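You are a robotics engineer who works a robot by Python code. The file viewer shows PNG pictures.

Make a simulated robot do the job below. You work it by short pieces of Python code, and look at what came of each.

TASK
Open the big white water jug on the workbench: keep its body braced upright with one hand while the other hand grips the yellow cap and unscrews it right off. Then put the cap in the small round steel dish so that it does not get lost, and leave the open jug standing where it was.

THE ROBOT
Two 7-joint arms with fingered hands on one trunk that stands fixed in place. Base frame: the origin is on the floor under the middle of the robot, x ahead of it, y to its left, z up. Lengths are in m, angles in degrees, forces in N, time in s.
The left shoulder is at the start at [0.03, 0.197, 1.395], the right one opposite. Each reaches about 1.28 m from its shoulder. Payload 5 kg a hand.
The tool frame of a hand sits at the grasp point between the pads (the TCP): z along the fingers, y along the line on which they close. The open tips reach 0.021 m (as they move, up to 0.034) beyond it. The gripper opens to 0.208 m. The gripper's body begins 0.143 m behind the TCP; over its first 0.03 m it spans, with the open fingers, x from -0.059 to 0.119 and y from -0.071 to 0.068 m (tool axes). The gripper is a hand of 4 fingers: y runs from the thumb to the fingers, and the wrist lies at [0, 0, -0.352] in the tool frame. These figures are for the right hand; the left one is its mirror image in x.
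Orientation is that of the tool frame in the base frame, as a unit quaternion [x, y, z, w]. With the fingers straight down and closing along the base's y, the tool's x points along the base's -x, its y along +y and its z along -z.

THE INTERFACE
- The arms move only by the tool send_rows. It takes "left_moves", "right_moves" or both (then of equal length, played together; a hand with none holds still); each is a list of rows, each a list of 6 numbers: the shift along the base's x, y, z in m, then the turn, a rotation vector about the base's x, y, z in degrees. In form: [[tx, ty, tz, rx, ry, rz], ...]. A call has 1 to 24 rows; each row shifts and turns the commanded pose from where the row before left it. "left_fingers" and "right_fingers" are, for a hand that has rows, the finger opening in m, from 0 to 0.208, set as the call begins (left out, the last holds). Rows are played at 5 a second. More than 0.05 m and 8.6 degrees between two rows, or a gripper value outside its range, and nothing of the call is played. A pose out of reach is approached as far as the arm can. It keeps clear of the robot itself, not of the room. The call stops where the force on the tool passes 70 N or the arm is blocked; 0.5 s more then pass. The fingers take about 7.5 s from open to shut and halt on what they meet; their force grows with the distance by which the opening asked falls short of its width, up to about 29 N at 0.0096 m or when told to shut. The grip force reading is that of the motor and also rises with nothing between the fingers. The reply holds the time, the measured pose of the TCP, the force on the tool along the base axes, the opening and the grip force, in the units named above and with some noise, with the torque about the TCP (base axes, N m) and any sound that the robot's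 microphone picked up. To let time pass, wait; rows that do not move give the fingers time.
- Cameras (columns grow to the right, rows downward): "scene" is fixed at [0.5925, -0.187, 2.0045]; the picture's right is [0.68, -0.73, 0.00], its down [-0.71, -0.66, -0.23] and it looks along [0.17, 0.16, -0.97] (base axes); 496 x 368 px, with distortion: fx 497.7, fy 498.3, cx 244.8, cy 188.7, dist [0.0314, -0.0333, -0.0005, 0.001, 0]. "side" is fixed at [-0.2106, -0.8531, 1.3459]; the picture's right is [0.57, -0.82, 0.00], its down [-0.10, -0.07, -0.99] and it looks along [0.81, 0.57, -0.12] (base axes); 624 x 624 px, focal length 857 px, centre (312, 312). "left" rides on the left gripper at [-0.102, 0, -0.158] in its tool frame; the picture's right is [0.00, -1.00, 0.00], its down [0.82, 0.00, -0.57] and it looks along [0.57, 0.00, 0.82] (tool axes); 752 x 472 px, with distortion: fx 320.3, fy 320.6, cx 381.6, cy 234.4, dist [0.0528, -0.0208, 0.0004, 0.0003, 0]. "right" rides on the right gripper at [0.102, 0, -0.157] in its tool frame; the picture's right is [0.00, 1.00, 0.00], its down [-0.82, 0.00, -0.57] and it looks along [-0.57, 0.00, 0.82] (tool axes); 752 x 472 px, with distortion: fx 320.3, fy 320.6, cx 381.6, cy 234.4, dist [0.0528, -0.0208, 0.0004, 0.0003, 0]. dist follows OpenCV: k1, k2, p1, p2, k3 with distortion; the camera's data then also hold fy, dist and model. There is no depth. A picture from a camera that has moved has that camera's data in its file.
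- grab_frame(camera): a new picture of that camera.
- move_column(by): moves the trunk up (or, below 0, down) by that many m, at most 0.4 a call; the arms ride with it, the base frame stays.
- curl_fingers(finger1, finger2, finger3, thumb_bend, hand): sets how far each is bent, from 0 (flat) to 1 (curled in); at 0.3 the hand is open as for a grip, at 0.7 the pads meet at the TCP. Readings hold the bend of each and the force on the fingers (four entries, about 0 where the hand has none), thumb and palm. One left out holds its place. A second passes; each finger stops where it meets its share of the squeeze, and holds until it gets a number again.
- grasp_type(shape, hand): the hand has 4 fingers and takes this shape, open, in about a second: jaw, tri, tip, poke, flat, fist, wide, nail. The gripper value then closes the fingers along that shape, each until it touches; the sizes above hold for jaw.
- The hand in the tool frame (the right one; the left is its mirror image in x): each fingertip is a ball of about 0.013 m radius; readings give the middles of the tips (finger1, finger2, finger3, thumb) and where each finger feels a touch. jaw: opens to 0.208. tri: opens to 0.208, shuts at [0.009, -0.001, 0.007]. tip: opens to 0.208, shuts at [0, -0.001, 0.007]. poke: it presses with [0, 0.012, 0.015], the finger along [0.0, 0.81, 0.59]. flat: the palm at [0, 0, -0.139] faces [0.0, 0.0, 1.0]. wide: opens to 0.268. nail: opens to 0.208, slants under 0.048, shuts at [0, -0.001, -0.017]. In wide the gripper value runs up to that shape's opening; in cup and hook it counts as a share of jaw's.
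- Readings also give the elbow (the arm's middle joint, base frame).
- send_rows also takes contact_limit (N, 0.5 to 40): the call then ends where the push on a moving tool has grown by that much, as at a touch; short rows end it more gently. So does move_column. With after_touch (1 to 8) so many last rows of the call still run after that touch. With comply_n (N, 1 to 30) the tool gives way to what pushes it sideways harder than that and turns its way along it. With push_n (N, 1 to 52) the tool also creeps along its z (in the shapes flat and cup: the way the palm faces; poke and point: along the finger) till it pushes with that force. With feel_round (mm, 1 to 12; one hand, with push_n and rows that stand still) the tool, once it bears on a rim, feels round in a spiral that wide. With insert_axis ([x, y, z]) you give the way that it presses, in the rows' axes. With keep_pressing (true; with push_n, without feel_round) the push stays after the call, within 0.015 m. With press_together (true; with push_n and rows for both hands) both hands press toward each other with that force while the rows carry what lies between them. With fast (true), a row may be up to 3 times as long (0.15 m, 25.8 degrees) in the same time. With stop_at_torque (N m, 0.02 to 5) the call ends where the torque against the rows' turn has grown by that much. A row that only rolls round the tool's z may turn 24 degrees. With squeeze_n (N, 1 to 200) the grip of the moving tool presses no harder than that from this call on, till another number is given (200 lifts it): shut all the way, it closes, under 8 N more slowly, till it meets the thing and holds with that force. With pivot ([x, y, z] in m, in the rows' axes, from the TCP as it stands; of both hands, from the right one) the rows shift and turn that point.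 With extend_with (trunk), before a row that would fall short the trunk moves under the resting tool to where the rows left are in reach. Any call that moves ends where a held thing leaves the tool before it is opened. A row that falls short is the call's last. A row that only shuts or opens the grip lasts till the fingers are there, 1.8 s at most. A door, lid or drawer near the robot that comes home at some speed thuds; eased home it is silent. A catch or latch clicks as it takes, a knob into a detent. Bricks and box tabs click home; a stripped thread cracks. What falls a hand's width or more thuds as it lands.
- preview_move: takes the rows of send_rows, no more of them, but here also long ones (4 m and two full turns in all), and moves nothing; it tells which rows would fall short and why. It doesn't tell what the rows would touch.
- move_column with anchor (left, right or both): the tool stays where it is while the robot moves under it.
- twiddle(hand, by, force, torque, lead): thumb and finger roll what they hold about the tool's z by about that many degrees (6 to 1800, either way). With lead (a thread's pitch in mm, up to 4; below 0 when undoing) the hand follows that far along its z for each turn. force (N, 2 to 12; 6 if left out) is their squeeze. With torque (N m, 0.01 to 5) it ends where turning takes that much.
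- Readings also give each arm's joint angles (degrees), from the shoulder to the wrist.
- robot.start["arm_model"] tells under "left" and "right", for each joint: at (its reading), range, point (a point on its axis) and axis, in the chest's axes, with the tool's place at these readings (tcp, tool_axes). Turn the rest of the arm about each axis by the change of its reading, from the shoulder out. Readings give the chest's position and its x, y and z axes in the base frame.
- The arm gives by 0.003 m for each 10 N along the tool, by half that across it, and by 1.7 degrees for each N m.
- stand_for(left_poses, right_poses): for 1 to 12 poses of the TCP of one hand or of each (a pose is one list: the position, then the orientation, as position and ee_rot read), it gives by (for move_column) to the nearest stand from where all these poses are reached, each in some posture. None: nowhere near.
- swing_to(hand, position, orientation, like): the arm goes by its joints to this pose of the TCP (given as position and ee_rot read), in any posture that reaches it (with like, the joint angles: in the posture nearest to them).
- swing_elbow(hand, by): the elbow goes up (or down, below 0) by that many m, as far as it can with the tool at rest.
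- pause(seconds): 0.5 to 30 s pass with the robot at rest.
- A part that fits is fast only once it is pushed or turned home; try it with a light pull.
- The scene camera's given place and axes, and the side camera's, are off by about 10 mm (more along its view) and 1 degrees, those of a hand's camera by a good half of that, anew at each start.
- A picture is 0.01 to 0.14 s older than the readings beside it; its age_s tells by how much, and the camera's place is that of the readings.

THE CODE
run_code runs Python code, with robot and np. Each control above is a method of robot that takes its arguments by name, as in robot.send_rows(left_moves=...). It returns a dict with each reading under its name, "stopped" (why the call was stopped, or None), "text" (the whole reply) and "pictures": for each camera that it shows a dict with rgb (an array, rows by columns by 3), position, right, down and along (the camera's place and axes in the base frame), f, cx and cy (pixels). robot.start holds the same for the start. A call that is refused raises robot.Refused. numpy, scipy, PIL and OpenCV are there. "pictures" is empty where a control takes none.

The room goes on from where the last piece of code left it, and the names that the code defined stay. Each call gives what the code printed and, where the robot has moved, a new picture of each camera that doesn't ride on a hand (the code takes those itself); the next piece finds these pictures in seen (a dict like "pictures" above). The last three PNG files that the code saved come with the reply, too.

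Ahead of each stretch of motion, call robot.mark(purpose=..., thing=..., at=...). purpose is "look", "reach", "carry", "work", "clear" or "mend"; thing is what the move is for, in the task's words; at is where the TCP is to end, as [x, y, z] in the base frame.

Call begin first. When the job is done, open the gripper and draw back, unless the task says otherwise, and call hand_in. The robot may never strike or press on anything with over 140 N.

Request:
begin()

```text
The code runs in /workdir/runs/start0.
time: 0.0
left_position: [0.7397, 0.1454, 1.3724]
left_ee_rot: [-0.001, 1.0, 0.0, 0.0]
left_ft_force: [0.4, 0.7, -0.9]
left_moment: [0.0, -0.02, 0.01]
left_width: 0.2079
left_finger_force: 0.1
left_shape: jaw
left_bend: [0.3, 0.3, 0.3, 0.3]
left_finger forces: [0.0, 0.0, 0.0, 0.1, 0.0, 0.0]
left_fingertips: [[-0.0369, 0.1169, 0.0084], [-0.0002, 0.1167, 0.0087], [0.037, 0.1161, 0.0079], [-0.0003, -0.1196, 0.0058]]
left_joint angles: [-22.2, 32.0, -14.6, 75.9, -12.5, 76.4, 102.8]
left_elbow: [0.3017, 0.237, 1.7891]
right_position: [0.6628, -0.4798, 1.3857]
right_ee_rot: [0.0, 1.0, 0.001, -0.002]
right_ft_force: [0.4, -0.1, -0.6]
right_moment: [-0.01, 0.0, -0.01]
right_width: 0.2079
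right_finger_force: 0.1
right_shape: jaw
right_bend: [0.3, 0.3, 0.3, 0.3]
right_finger forces: [0.0, 0.0, 0.0, 0.1, 0.0, 0.1]
right_fingertips: [[0.0369, 0.1163, 0.0095], [0.0001, 0.1162, 0.0101], [-0.0368, 0.1156, 0.0094], [-0.0003, -0.1193, 0.0059]]
right_joint angles: [19.6, 19.6, 8.9, 77.9, -23.0, 79.4, -97.7]
right_elbow: [0.221, -0.4057, 1.7848]
trunk travel left (down, up): [-0.248, 0.242]
chest position: [0.0063, -0.0025, 1.3925]
chest axes: [[1.0, 0.0, -0.004], [0.0, 1.0, 0.0011], [0.004, -0.0011, 1.0]]
at 0 s; pictures: scene, side
```

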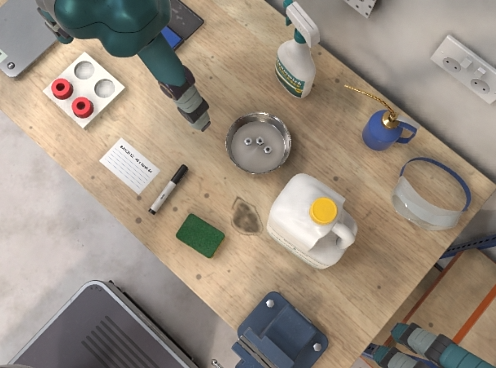

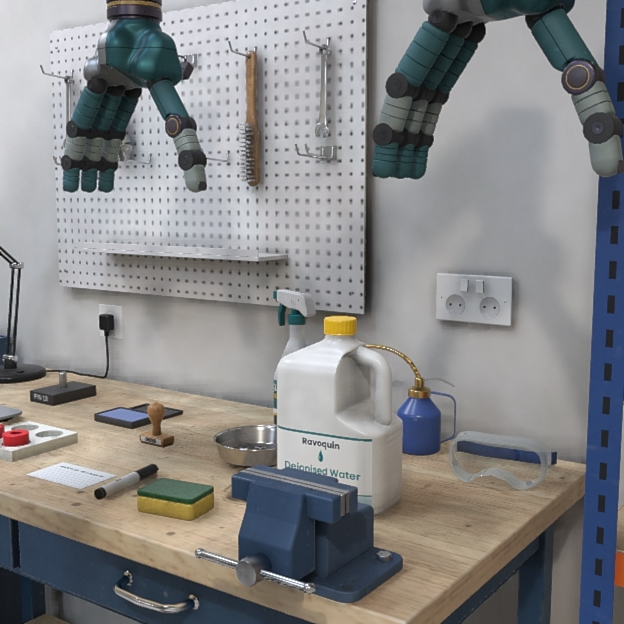

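```python
import cv2, json
from PIL import Image
S=robot.start
print({k:(v if k not in('pictures','text') else None) for k,v in S.items()})
P={}
for c in ['scene','side','left','right']:
    r=robot.grab_frame(camera=c)
    P[c]=r['pictures'][c]
    print(c,{k:v for k,v in P[c].items() if k!='rgb'})
def save(p,name,scale=2,box=None):
    im=Image.fromarray(p['rgb'].astype(np.uint8))
    if box: im=im.crop(box)
    im=im.resize((int(im.width*scale),int(im.height*scale)),Image.LANCZOS); im.save(name)
save(P['scene'],'scene.png',3)
save(P['left'],'left.png',2)
save(P['right'],'right.png',2)
```

```text
{'stopped': None, 'text': None, 'time': 0.0, 'left_position': [0.7397, 0.1454, 1.3724], 'left_ee_rot': [-0.001, 1.0, 0.0, 0.0], 'left_ft_force': [0.4, 0.7, -0.9], 'left_moment': [0.0, -0.02, 0.01], 'left_width': 0.2079, 'left_finger_force': 0.1, 'left_shape': 'jaw', 'left_bend': [0.3, 0.3, 0.3, 0.3], 'left_finger forces': [0.0, 0.0, 0.0, 0.1, 0.0, 0.0], 'left_fingertips': [[-0.0369, 0.1169, 0.0084], [-0.0002, 0.1167, 0.0087], [0.037, 0.1161, 0.0079], [-0.0003, -0.1196, 0.0058]], 'left_joint angles': [-22.2, 32.0, -14.6, 75.9, -12.5, 76.4, 102.8], 'left_elbow': [0.3017, 0.237, 1.7891], 'right_position': [0.6628, -0.4798, 1.3857], 'right_ee_rot': [0.0, 1.0, 0.001, -0.002], 'right_ft_force': [0.4, -0.1, -0.6], 'right_moment': [-0.01, 0.0, -0.01], 'right_width': 0.2079, 'right_finger_force': 0.1, 'right_shape': 'jaw', 'right_bend': [0.3, 0.3, 0.3, 0.3], 'right_finger forces': [0.0, 0.0, 0.0, 0.1, 0.0, 0.1], 'right_fingertips': [[0.0369, 0.1163, 0.0095], [0.0001, 0.1162, 0.0101], [-0.0368, 0.1156, 0.0094], [-0.0003, -0.1193, 0.0059]], 'right_joint angles': [19.6, 19.6, 8.9, 77.9, -23.0, 79.4, -97.7], 'right_elbow': [0.221, -0.4057, 1.7848], 'trunk travel left (down, up)': [-0.248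, 0.242], 'chest position': [0.0063, -0.0025, 1.3925], 'chest axes': [[1.0, 0.0, -0.004], [0.0, 1.0, 0.0011], [0.004, -0.0011, 1.0]], 'pictures': None, 'arm_model': {'left': {'at': [-22.21, 32.0, -14.61, 75.94, -12.46, 76.41, 102.81], 'range': [[-129.0, 129.0], [-84.0, 118.0], [-147.0, 147.0], [2.0, 147.0], [-164.0, 164.0], [-115.0, 115.0], [-172.0, 172.0]], 'point': [[0.0251, 0.1372, -0.1655], [0.0244, 0.1984, 0.0016], [0.0943, 0.2132, 0.1261], [0.2944, 0.2372, 0.397], [0.4399, 0.2136, 0.4059], [0.7251, 0.1488, 0.3376], [0.7256, 0.1487, 0.2676]], 'axis': [[-0.0037, 0.3439, 0.939], [0.3793, 0.8693, -0.3169], [-0.4871, -0.1036, -0.8672], [0.1687, 0.9631, -0.2098], [-0.9496, 0.2159, 0.2274], [0.2218, 0.9751, 0.0004], [-0.0077, 0.0013, 1.0]], 'slides': [False, False, False, False, False, False, False], 'tcp': [0.7278, 0.1483, -0.0145], 'tool_axes': [[-1.0, 0.0001, -0.0077], [0.0001, 1.0, -0.0013], [0.0077, -0.0013, -1.0]]}, 'right': {'at': [19.59, 19.56, 8.92, 77.86, -22.98, 79.39, -97.71], 'range': [[-129.0, 129.0], [-84.0, 118.0], [-147.0, 147.0], [2.0, 147.0], [-164.0, 164.0], [-115.0, 115.0], [-172.0, 172.0]], 'point': [[0.0251, -0.1345, -0.1652], [0.0244, -0.1954, 0.002], [0.0692, -0.2568, 0.1238], [0.2138, -0.4018, 0.3922], [0.3563, -0.4381, 0.4063], [0.6492, -0.4777, 0.3531], [0.6497, -0.4777, 0.2831]], 'axis': [[0.0038, 0.3419, -0.9397], [0.334, 0.8854, 0.3235], [0.312, -0.4276, 0.8484], [0.1919, 0.9029, 0.3845], [0.9753, -0.1319, -0.1771], [0.1341, 0.991, 0.0004], [0.007, -0.0006, -1.0]], 'slides': [False, False, False, False, False, False, False], 'tcp': [0.6516, -0.4779, 0.0009], 'tool_axes': [[-1.0, -0.0001, -0.007], [-0.0001, 1.0, -0.0006], [0.007, -0.0006, -1.0]]}}}
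scene {'position': array([ 0.5925, -0.187 ,  2.0045]), 'right': array([ 0.6784, -0.7347,  0.    ]), 'down': array([-0.7146, -0.6598, -0.2324]), 'along': array([ 0.1708,  0.1577, -0.9726]), 'f': 497.7, 'cx': 244.8, 'cy': 188.7, 'fy': 498.3, 'dist': array([ 0.0314, -0.0333, -0.0005,  0.001 ,  0.    ]), 'model': 'radial', 'age_s': 0.103}
side {'position': array([-0.2106, -0.8531,  1.3459]), 'right': array([ 0.5746, -0.8184,  0.    ]), 'down': array([-0.1009, -0.0708, -0.9924]), 'along': array([ 0.8122,  0.5702, -0.1233]), 'f': 857.2, 'cx': 312.0, 'cy': 312.0, 'age_s': 0.122}
left {'position': array([0.8404, 0.1466, 1.5291]), 'right': array([ 5.1e-03, -1.0e+00, -9.0e-04]), 'down': array([-0.8199, -0.0047,  0.5723]), 'along': array([-0.5723, -0.0021, -0.82  ]), 'f': 320.3, 'cx': 381.6, 'cy': 234.4, 'fy': 320.6, 'dist': array([ 0.0528, -0.0208,  0.0004,  0.0003,  0.    ]), 'model': 'radial', 'age_s': 0.02}
right {'position': array([ 0.5602, -0.48  ,  1.5441]), 'right': array([0.0044, 1.    , 0.0034]), 'down': array([ 0.8207, -0.0056,  0.5714]), 'along': array([ 5.714e-01,  3.000e-04, -8.207e-01]), 'f': 320.3, 'cx': 381.6, 'cy': 234.4, 'fy': 320.6, 'dist': array([ 0.0528, -0.0208,  0.0004,  0.0003,  0.    ]), 'model': 'radial', 'age_s': 0.018}
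at 0 s; pictures: scene.png, left.png, right.png
```

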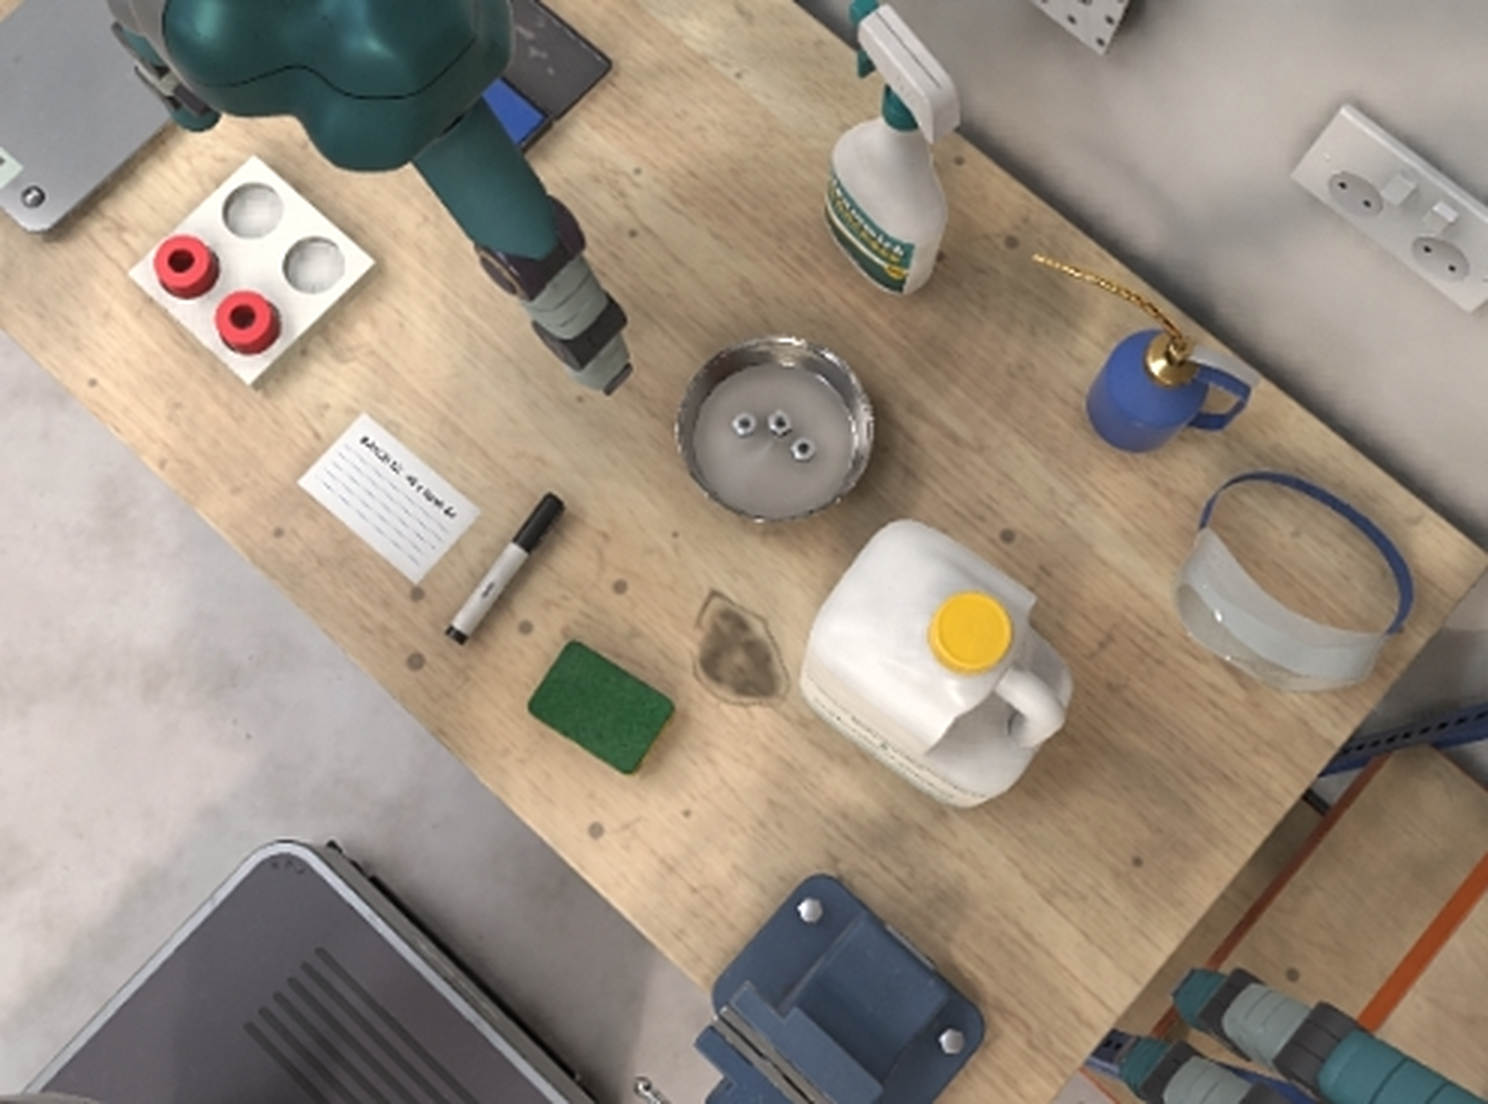

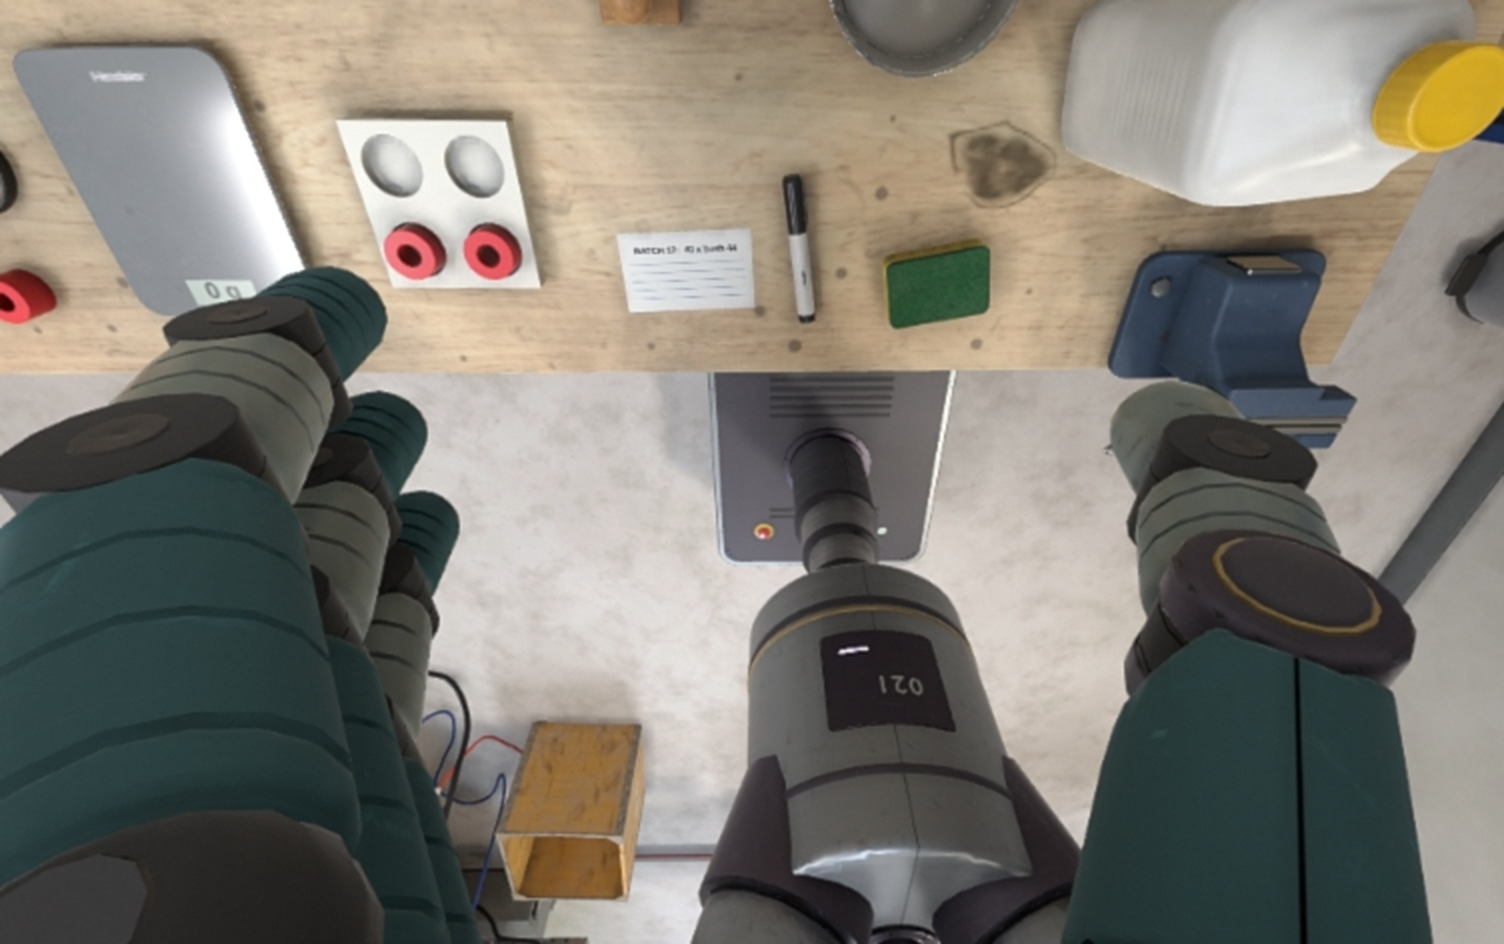

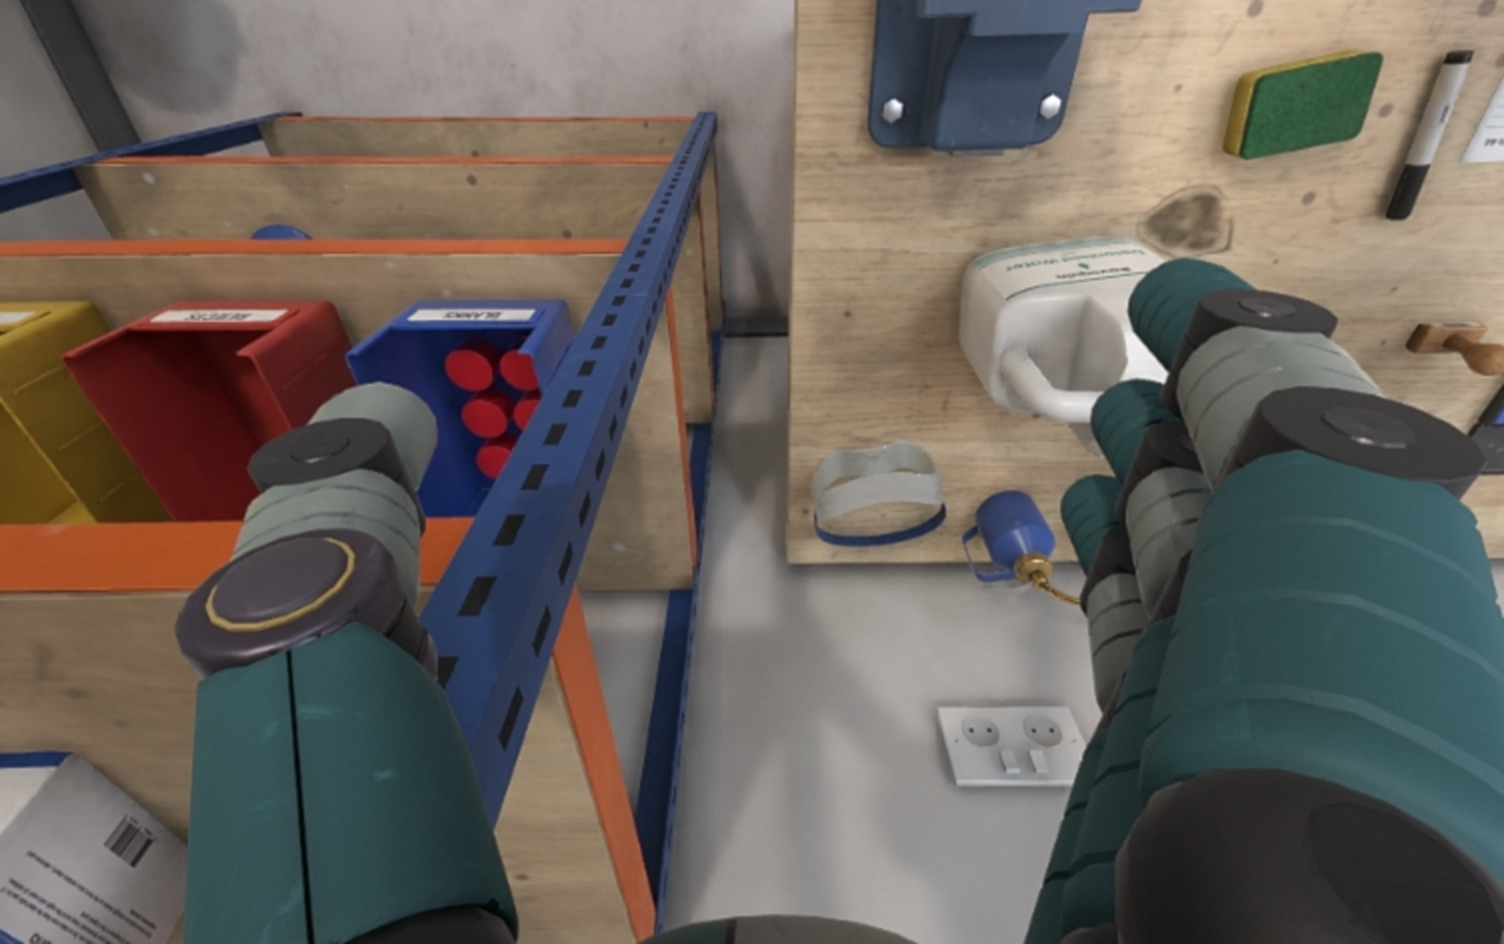

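```python
def grid(p,name,box,scale=5,step=10):
    from PIL import ImageDraw
    im=Image.fromarray(p['rgb'].astype(np.uint8)).crop(box)
    im=im.resize((im.width*scale,im.height*scale),Image.BICUBIC)
    d=ImageDraw.Draw(im)
    for x in range((box[0]//step+1)*step,box[2],step):
        X=(x-box[0]+.5)*scale; d.line([X,0,X,6],fill='red'); d.text((X+2,6),str(x),fill='red')
        for y in range((box[1]//step+1)*step,box[3],step):
            Y=(y-box[1]+.5)*scale; d.ellipse([X-1,Y-1,X+1,Y+1],fill='red')
    for y in range((box[1]//step+1)*step,box[3],step):
        Y=(y-box[1]+.5)*scale; d.line([0,Y,6,Y],fill='red'); d.text((8,Y-5),str(y),fill='red')
    im.save(name)
def avg(c,n=6):
    ps=[robot.grab_frame(camera=c)['pictures'][c] for _ in range(n)]
    p=dict(ps[0]); p['rgb']=np.mean([q['rgb'].astype(float) for q in ps],0); return p
grid(P['scene'],'a.png',(210,100,380,280),6)
grid(P['side'],'b.png',(200,280,470,530),4)
grid(P['left'],'c.png',(400,0,752,200),4,20)
```

```text
at 0 s; pictures: a.png, b.png, c.png
```

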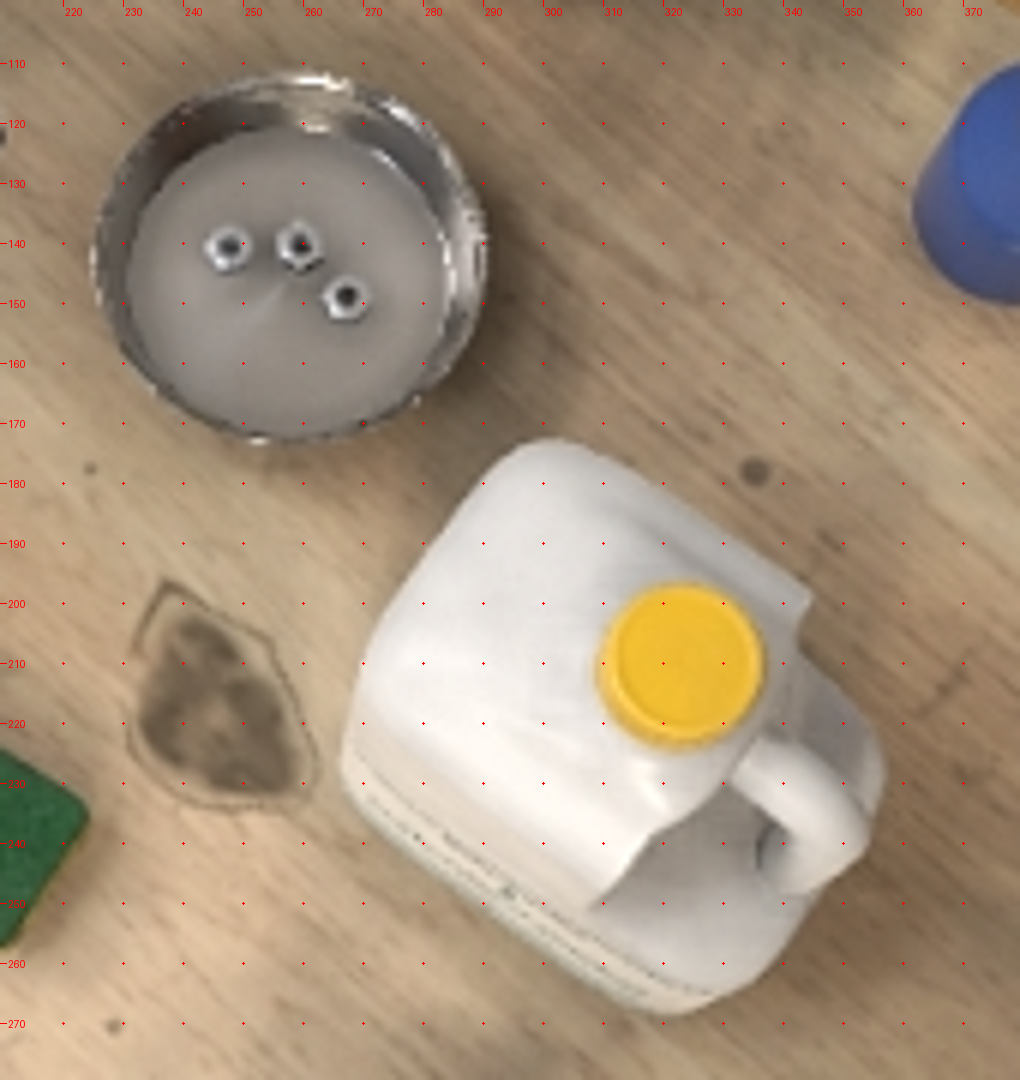

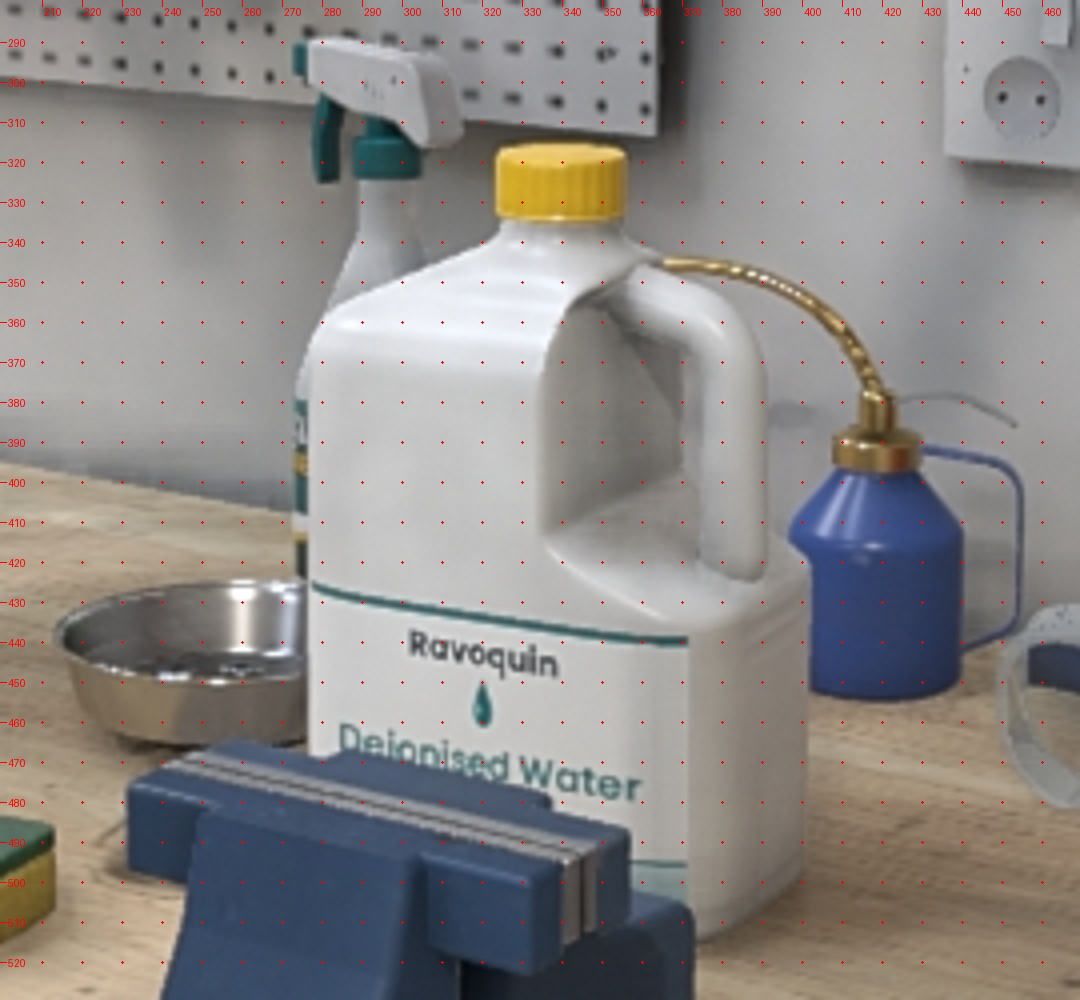

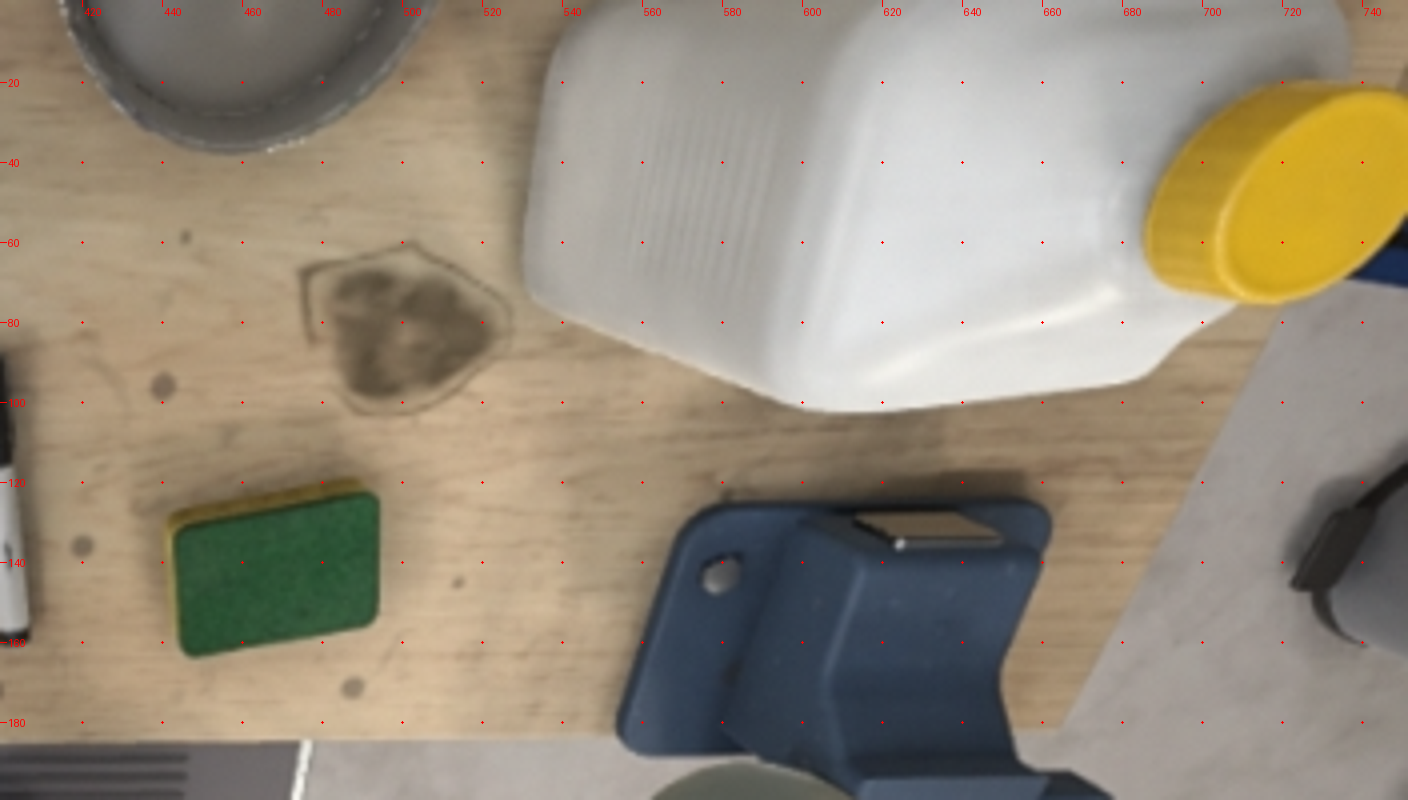

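```python
grid(P['side'],'a.png',(0,380,250,560),6)
grid(P['side'],'b.png',(340,250,624,600),4)
grid(P['side'],'c.png',(40,60,624,220),3,20)
```

```text
at 0 s; pictures: a.png, b.png, c.png
```

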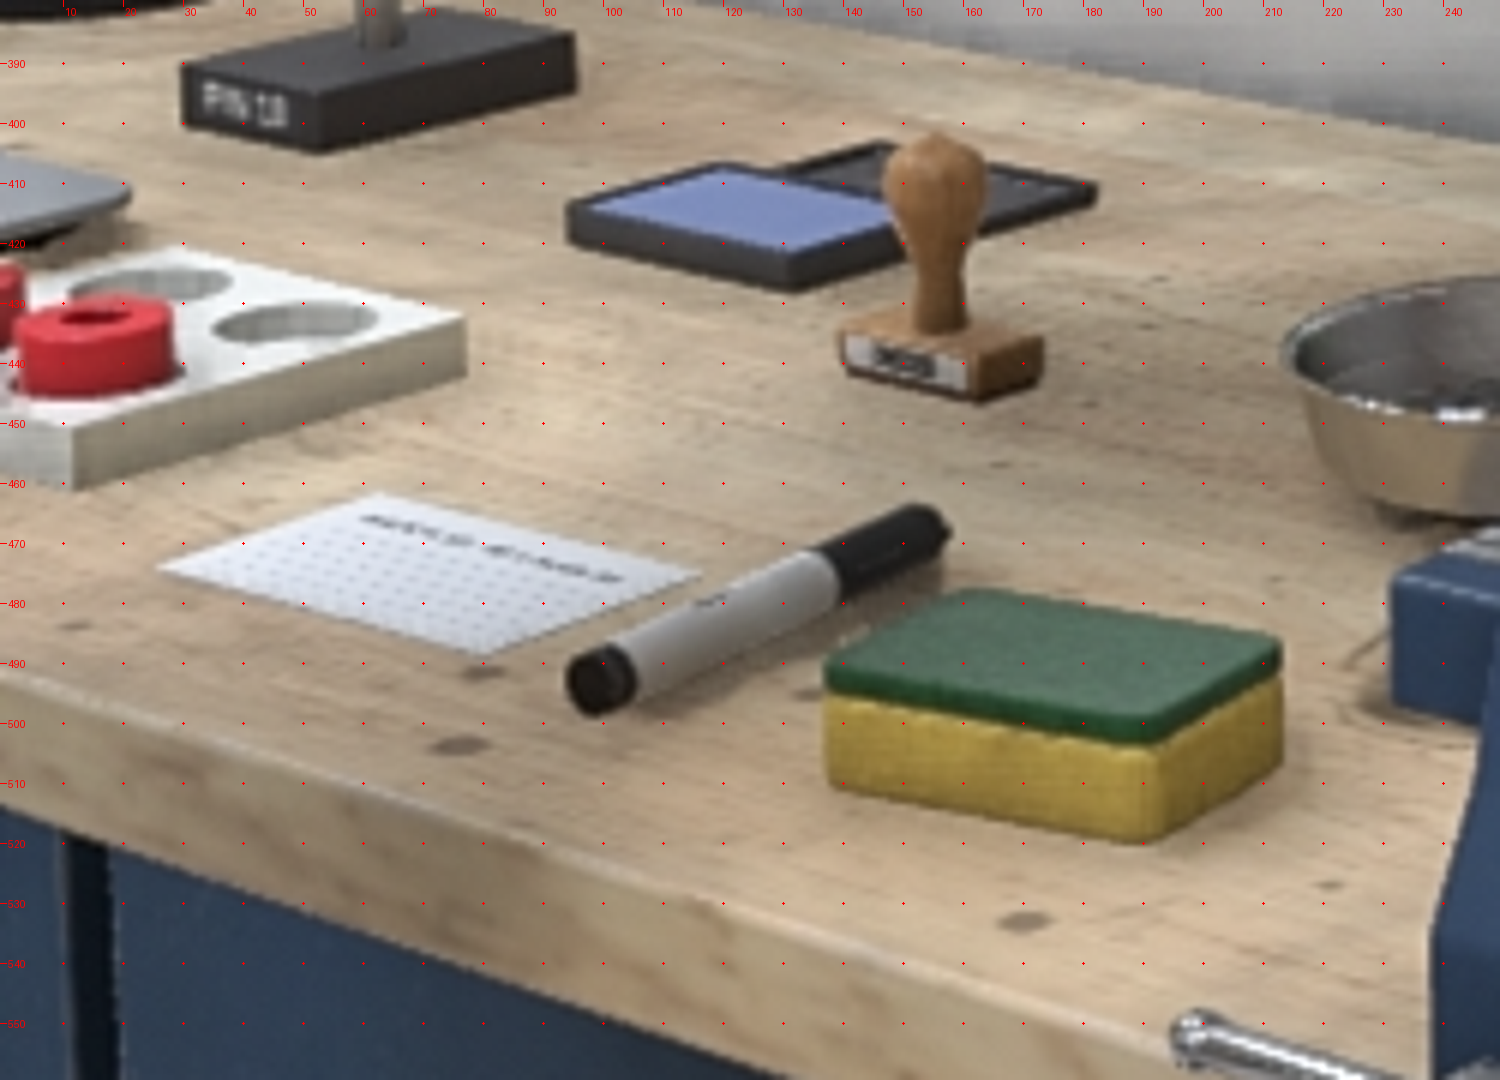

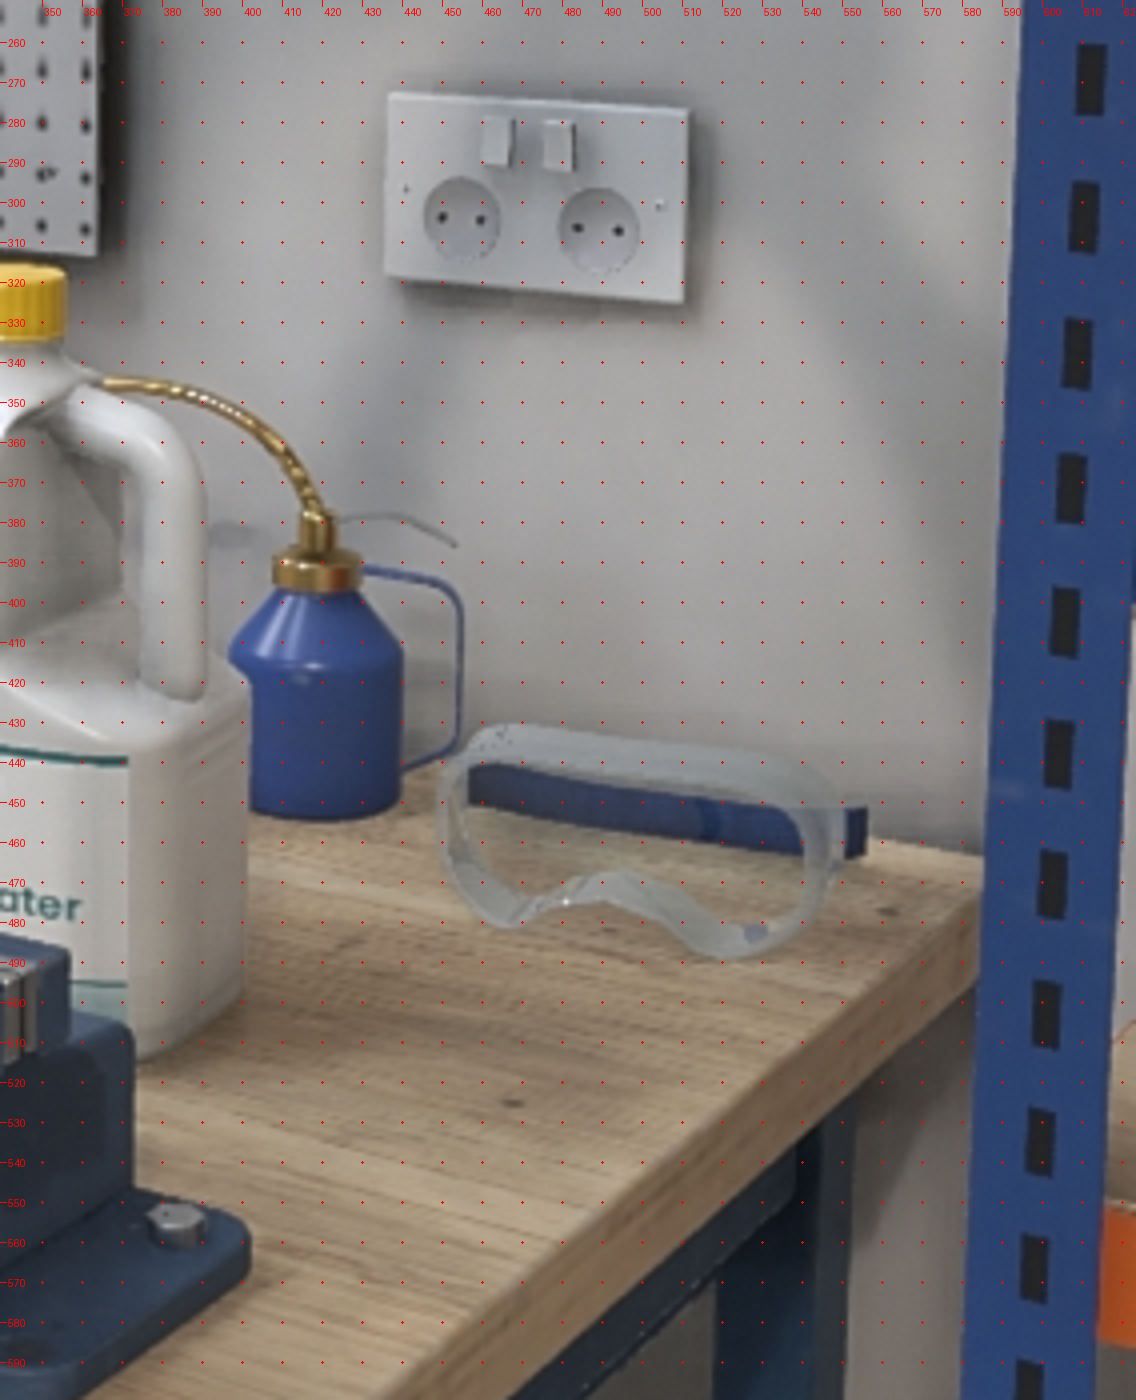

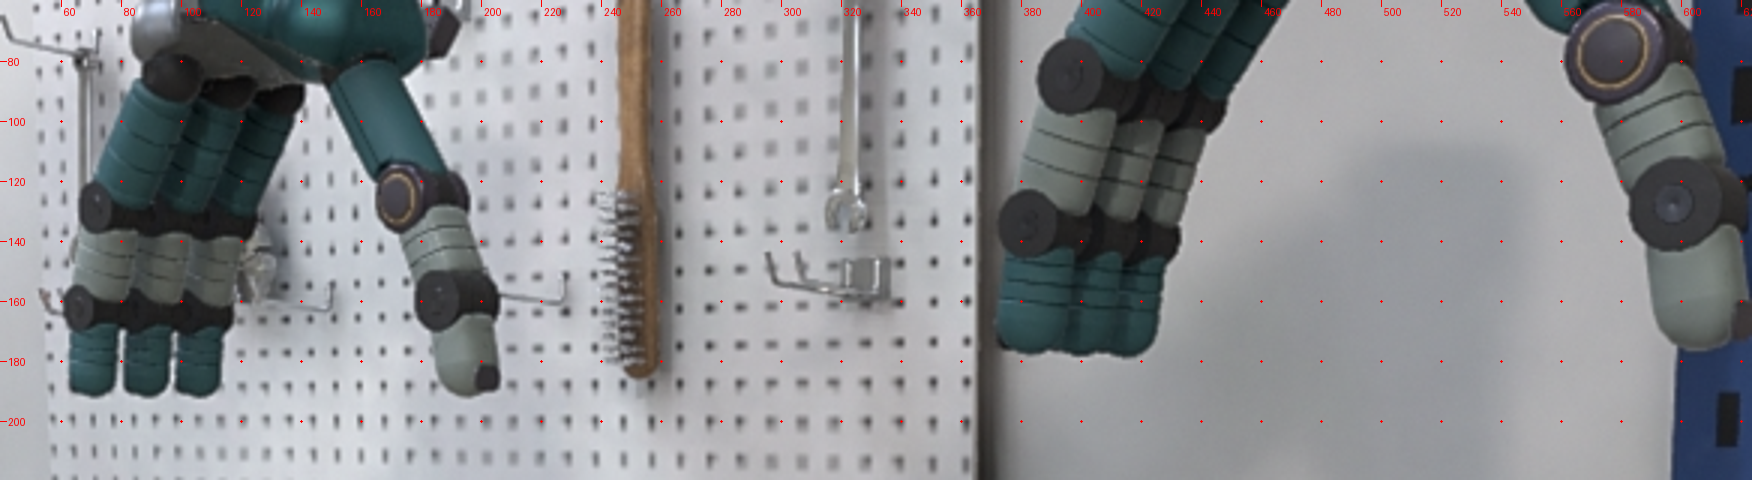

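```python
from scipy.spatial.transform import Rotation as Rot
from scipy.optimize import least_squares
def camR(p): return np.stack([p['right'],p['down'],p['along']],1).astype(float)
def proj(p,X,d=None):
    R=camR(p); t=np.array(p['position'],float)
    if d is not None:
        t=t+R@d[:3]; R=R@Rot.from_rotvec(d[3:]).as_matrix()
    Xc=(np.atleast_2d(X)-t)@R
    x=Xc[:,0]/Xc[:,2]; y=Xc[:,1]/Xc[:,2]
    if 'dist' in p:
        k1,k2,p1,p2,k3=p['dist']; r2=x*x+y*y; f=1+k1*r2+k2*r2*r2
        x,y=x*f+2*p1*x*y+p2*(r2+2*x*x), y*f+p1*(r2+2*y*y)+2*p2*x*y
    return np.stack([x*p['f']+p['cx'],y*p.get('fy',p['f'])+p['cy']],1).squeeze()
def ray(p,uv,d=None):
    K=np.array([[p['f'],0,p['cx']],[0,p.get('fy',p['f']),p['cy']],[0,0,1]])
    n=cv2.undistortPoints(np.array([[uv]],float),K,np.array(p.get('dist',np.zeros(5)),float))[0,0]
    R=camR(p); t=np.array(p['position'],float)
    if d is not None:
        t=t+R@d[:3]; R=R@Rot.from_rotvec(d[3:]).as_matrix()
    v=R@np.array([n[0],n[1],1]); return t,v/np.linalg.norm(v)
s3=lambda x,y:(x/3-.5,y/3-.5)
s2=lambda x,y:(x/2-.5,y/2-.5)
obs={
'sp1':dict(scene=s3(620,587),left=s2(881,192),right=s2(1308,198)),
'sp2':dict(scene=s3(525,628),left=s2(841,273),right=s2(1386,109)),
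'sp3':dict(scene=s3(416,662),left=s2(794,345),side=(76,503.6)),
'sp4':dict(scene=s3(596,830),left=s2(976,344),right=s2(1255,8),side=(170,533)),
'sp5':dict(scene=s3(416,595),left=s2(759,312),side=(80,491.5)),
'sp6':dict(scene=s3(686,814),left=(514,145),side=(221,527)),
'sp7':dict(scene=s3(1137,862),right=s2(848,314),side=(467.5,525.2)),
'pa1':dict(scene=s3(363,414),left=s2(617,235),side=(61.5,461)),
'pa2':dict(scene=s3(481,516),left=s2(751,229),side=(117,475),right=s2(1462,162)),
'pa3':dict(scene=s3(416,584),left=s2(755,307),side=(80,488.7)),
'pa4':dict(scene=s3(298,483),left=s2(629,312),side=(25,474)),
'tr1':dict(scene=s3(376,262),left=s2(506,121),side=(77,432)),
'tr2':dict(scene=s3(254,155),left=s2(337,120),side=(28,420.5)),
'bo1':dict(scene=s3(810,909),left=s2(1162,288),right=s2(1051,104)),
'bo2':dict(scene=s3(951,1041),right=s2(892,110),side=(383.5,553)),
'cap':dict(scene=(323.5,209.5),side=(339.8,317.3),left=(730,48)),
'so1':dict(scene=s3(1345,186),side=(450,303.7),right=s2(1053,730)),
'so2':dict(scene=s3(1366,203),side=(459.5,304.5),right=s2(1034,730)),
'so3':dict(scene=s3(1428,249),side=(484,306.4),right=s2(990,730)),
'so4':dict(scene=s3(1451,265),side=(494,307),right=s2(971,730)),
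}
def pose(r,h): return np.array(r[h+'_position']),Rot.from_quat(r[h+'_ee_rot'])
pl,Rl=pose(S,'left'); pr,Rr=pose(S,'right')
tl=pl+Rl.apply(S['left_fingertips']); tr=pr+Rr.apply(S['right_fingertips'])
print(proj(P['side'],tl),proj(P['side'],tr),proj(P['scene'],tl),proj(P['scene'],tr))
fixed=[('side',tl[0],(105.5,183.5)),('side',tl[1],(88.5,183.5)),('side',tl[2],(70.5,183.5)),('side',tr[0],(384,165.5)),('side',tr[2],(415,168))]
cams=['scene','side','left','right']; names=list(obs)
def tri(rays):
    A=np.zeros((3,3));b=np.zeros(3)
    for t,v in rays:
        M=np.eye(3)-np.outer(v,v);A+=M;b+=M@t
    return np.linalg.solve(A,b)
X0=np.array([tri([ray(P[c],uv) for c,uv in obs[n].items()]) for n in names])
def res(x):
    D=x[:24].reshape(4,6); zb=x[24]; X=x[25:].reshape(-1,3); r=[]
    for i,c in enumerate(cams):
        k=1 if i<2 else .55
        r+=list(D[i]/(k*np.array([.006,.006,.01,.01,.01,.01])))
    for j,n in enumerate(names):
        for c,uv in obs[n].items(): r+=list((proj(P[c],X[j],D[cams.index(c)])-uv)/(0.6 if not(n=='cap' and c=='left') else 2))
        if n[:2] in('sp','pa'): r.append((X[j,2]-zb)/0.0005)
    for c,Xf,uv in fixed: r+=list((proj(P[c],Xf,D[cams.index(c)])-uv)/1.5)
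    return np.array(r)
sol=least_squares(res,np.r_[np.zeros(24),0.95,X0.ravel()])
D=dict(zip(cams,sol.x[:24].reshape(4,6))); zb=sol.x[24]; X=dict(zip(names,sol.x[25:].reshape(-1,3)))
np.set_printoptions(precision=4,suppress=True)
print(sol.cost,zb);print(D)
for n,x0 in zip(names,X0): print(n,X[n],x0,[np.round(proj(P[c],X[n],D[c])-uv,1) for c,uv in obs[n].items()])
C=np.linalg.inv(sol.jac.T@sol.jac); j=25+3*names.index('cap'); print(np.sqrt(np.diag(C))[j:j+3])
```

```text
[[105.50117502 194.64147147]
 [ 88.37972149 194.59443686]
 [ 70.4038669  193.84805648]
 [195.35191966 191.46121073]] [[383.75944431 177.76803997]
 [400.05522529 179.2666855 ]
 [415.8253747  179.56210395]
 [608.52209286 171.32308764]] [[103.19905446  -4.08896737]
 [ 84.85549563  12.764589  ]
 [ 65.85794818  29.86754838]
 [203.65875064 116.93385421]] [[374.41383573 391.71367939]
 [393.90473636 367.38711772]
 [413.70372394 343.95493942]
 [560.84572518 518.97423877]]
29.39361261565231 0.9027238652502737
{'scene': array([ 0.0064, -0.0018, -0.0195, -0.0105,  0.0012,  0.0038]), 'side': array([ 0.0041, -0.0037,  0.    , -0.0165, -0.0036, -0.0012]), 'left': array([0.0041, 0.0008, 0.002 , 0.0062, 0.0001, 0.0075]), 'right': array([ 0.0026,  0.0042, -0.006 , -0.0079, -0.0007,  0.0012])}
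sp1 [0.7127 0.0338 0.9025] [0.7113 0.0416 0.8872] [array([ 0.3, -0.1]), array([0.5, 0.1]), array([0.6, 0.1])]
sp2 [0.6402 0.0652 0.9026] [0.638  0.0726 0.8898] [array([ 0.1, -0. ]), array([0.3, 0.1]), array([0.3, 0.1])]
sp3 [0.5654 0.1087 0.9025] [0.571  0.1141 0.9185] [array([-0.2, -0.2]), array([0.4, 0.2]), array([-0. , -0.4])]
sp4 [ 0.5665 -0.0793  0.9025] [ 0.5682 -0.0755  0.9099] [array([-0.1,  0.1]), array([ 0.1, -0.3]), array([ 0.3, -0.4]), array([ 0.4, -0.3])]
sp5 [0.602  0.1449 0.9025] [0.6066 0.1494 0.9198] [array([ 0., -0.]), array([ 0.5, -0.3]), array([-0.4, -0.5])]
sp6 [ 0.6205 -0.1205  0.9026] [ 0.6263 -0.1105  0.9159] [array([ 0.1, -0. ]), array([-0. ,  0.2]), array([ 0.1, -0.2])]
sp7 [ 0.8187 -0.3881  0.9026] [ 0.8164 -0.382   0.9116] [array([-0.2,  0.1]), array([ 0. , -0.1]), array([ 0.2, -0.3])]
pa1 [0.6762 0.2792 0.9031] [0.6784 0.2787 0.9258] [array([-0.2, -0.1]), array([-0.2, -0. ]), array([0.3, 1. ])]
pa2 [0.682  0.1533 0.9032] [0.6814 0.1534 0.9147] [array([ 0.2, -1. ]), array([-0.2, -0.1]), array([-0.7,  0.3]), array([-1.1, -0.6])]
pa3 [0.6075 0.1504 0.9029] [0.612  0.1544 0.9218] [array([-0. ,  0.3]), array([-0.3, -0.3]), array([0. , 0.3])]
pa4 [0.6022 0.2765 0.9028] [0.6061 0.2768 0.9232] [array([-0.4, -0.1]), array([ 0.2, -0.3]), array([0. , 0.3])]
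tr1 [0.7703 0.3539 0.9201] [0.7697 0.3508 0.9442] [array([0. , 0.2]), array([-0.1, -0.1]), array([-0., -0.])]
tr2 [0.769  0.4919 0.9196] [0.7672 0.4837 0.9459] [array([0.1, 0.2]), array([-0.3,  0.2]), array([0.3, 0.1])]
bo1 [ 0.6296 -0.2339  0.9248] [ 0.6294 -0.2287  0.9161] [array([-0.1,  0.6]), array([-0.3,  0.2]), array([0. , 0.6])]
bo2 [ 0.6309 -0.3668  0.9243] [ 0.632  -0.3606  0.9321] [array([0.4, 0.1]), array([ 0.2, -0. ]), array([-0.1,  0.1])]
cap [ 0.8042 -0.1887  1.171 ] [ 0.8068 -0.1782  1.1822] [array([ 0.4, -0.3]), array([-0. ,  0.1]), array([-0.5,  2. ])]
so1 [ 1.1844 -0.1755  1.1495] [ 1.1712 -0.1753  1.1595] [array([-0.6, -0.1]), array([ 0.1, -0.2]), array([-0.5,  0.2])]
so2 [ 1.185  -0.1936  1.1489] [ 1.1721 -0.193   1.1587] [array([0.2, 0.1]), array([-0.1,  0.1]), array([ 0.1, -0. ])]
so3 [ 1.1855 -0.2405  1.1493] [ 1.1728 -0.2389  1.1585] [array([-0.2, -0. ]), array([-0., -0.]), array([-0.3,  0.2])]
so4 [ 1.1868 -0.2587  1.1488] [ 1.1744 -0.2568  1.1579] [array([0.3, 0.3]), array([-0. ,  0.3]), array([0.4, 0.3])]
[0.0027 0.002  0.0016]
at 0 s; pictures: none, as the robot has not moved
```

```python
def onz(c,uv,z,p=None):
    t,v=ray(p or P[c],uv,D[c]); return t+v*(z-t[2])/v[2]
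def T(**k): return tri([ray(P[c],uv,D[c]) for c,uv in k.items()])
print('cut corner near',T(scene=(308,251),side=(334.5,373)))
print('drop label',T(scene=(294.5,248.5),side=(320,457),right=s2(1084,266)))
for z in(1.09,1.10,1.11):
    print(z,[onz('scene',uv,z)[:2] for uv in [(308,251),(344.5,199),(313,177),(288,181),(274,202),(275,226)]])
print('left bottom',[onz('left',uv,zb+.005)[:2] for uv in [(531,62),(536,20),(533,73)]])
print('left shoulder sil',[onz('left',uv,1.10)[:2] for uv in [(615,102),(684,94)]])
print('handle end',[onz('scene',uv,1.02)[:2] for uv in [(322,268),(338,260),(356,233),(353,220)]])
for z in (.935,.945): print('dish',[onz('scene',uv,z)[:2] for uv in [(224.5,143),(290.5,142),(258,111.5),(257,173.5),(257.5,142.5)]])
print('dish left',[onz('left',uv,.94)[:2] for uv in [(455,37),(415,0),(509,2)]])
print('nuts',[onz('scene',uv,.915)[:2] for uv in [(247.5,140.8),(259.5,140.3),(267,149)]])
print('spray top',T(scene=s3(862,8),side=(274,293)),T(scene=s3(950,125),side=(312,308)), 'spray neck',T(scene=s3(903,112),side=(296.5,319)))
print('oil',T(scene=s3(1178,348),side=(419,379),right=s2(1037,578)),'tip',onz('scene',s3(1035,259),1.09))
print('stamp',T(side=(155.5,407),right=s2(1490,358)))
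print('vise',T(side=(342,494),left=s2(1342,424)),T(side=(243,471),scene=s3(722,1015)))
print('post', [onz('right',s2(*uv),0)[:2] for uv in [(697,113),(716,113)]])
def ortho(c,z,xr=(.45,1.2),yr=(-.5,.5),res=.001,p=None):
    xs=np.arange(xr[1],xr[0],-res); ys=np.arange(yr[1],yr[0],-res)
    G=np.stack([np.repeat(xs,len(ys)),np.tile(ys,len(xs)),np.full(len(xs)*len(ys),z)],1)
    p=p or P[c]
    uv=proj(p,G,D[c]).reshape(len(xs),len(ys),2).astype(np.float32)
    im=cv2.remap(p['rgb'].astype(np.uint8),uv[...,0],uv[...,1],cv2.INTER_CUBIC)
    st=.05
    for x in np.arange(np.ceil(xr[0]/st)*st,xr[1],st):
        i=int(round((xr[1]-x)/res)); cv2.putText(im,'%.2f'%x,(0,i),0,.4,(255,0,0))
        for y in np.arange(np.ceil(yr[0]/st)*st,yr[1],st):
            j=int(round((yr[1]-y)/res)); cv2.circle(im,(j,i),2,(255,0,0),-1)
    for y in np.arange(np.ceil(yr[0]/st)*st,yr[1],st): cv2.putText(im,'%.2f'%y,(int((yr[1]-y)/res)-15,12),0,.4,(255,0,0))
    return im
Image.fromarray(ortho('scene',zb)).save('a.png')
Image.fromarray(ortho('scene',1.10,(.65,.95),(-.35,-.0),.0004)).save('b.png')
```

```text
cut corner near [ 0.7427 -0.219   1.1042]
drop label [ 0.7461 -0.1957  0.9813]
1.09 [array([ 0.7438, -0.2178]), array([ 0.8659, -0.2043]), array([ 0.8581, -0.1316]), array([ 0.8195, -0.1013]), array([ 0.7705, -0.1089]), array([ 0.7373, -0.141 ])]
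1.1 [array([ 0.7422, -0.2175]), array([ 0.863 , -0.2042]), array([ 0.8553, -0.1323]), array([ 0.8171, -0.1023]), array([ 0.7686, -0.1098]), array([ 0.7357, -0.1416])]
1.11 [array([ 0.7406, -0.2172]), array([ 0.8601, -0.2041]), array([ 0.8525, -0.133 ]), array([ 0.8147, -0.1033]), array([ 0.7667, -0.1107]), array([ 0.7342, -0.1421])]
left bottom [array([ 0.7646, -0.1123]), array([ 0.8228, -0.1041]), array([ 0.748 , -0.1202])]
left shoulder sil [array([ 0.7423, -0.1483]), array([ 0.7505, -0.2274])]
handle end [array([ 0.7483, -0.2622]), array([ 0.7819, -0.2754]), array([ 0.848 , -0.2673]), array([ 0.8644, -0.2458])]
dish [array([0.8257, 0.0805]), array([ 0.9296, -0.0294]), array([0.9343, 0.0753]), array([ 0.8226, -0.0228]), array([0.8777, 0.0256])]
dish [array([0.8236, 0.078 ]), array([ 0.9265, -0.0309]), array([0.9312, 0.0728]), array([ 0.8205, -0.0244]), array([0.8751, 0.0235])]
dish left [array([0.8037, 0.0271]), array([0.8493, 0.0918]), array([ 0.8457, -0.0458])]
nuts [array([0.8702, 0.0496]), array([0.89  , 0.0297]), array([0.8861, 0.0027])]
spray top [1.0673 0.1314 1.1587] [1.0553 0.0384 1.1386] spray neck [1.0539 0.0733 1.1154]
oil [ 1.0907 -0.1652  1.024 ] tip [ 1.044  -0.0547  1.09  ]
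stamp [0.8461 0.2284 0.9678]
vise [ 0.5396 -0.3691  1.0255] [ 0.539  -0.2307  1.024 ]
post [array([ 0.7372, -0.6146]), array([ 0.7373, -0.5746])]
at 0 s; pictures: a.png, b.png
```

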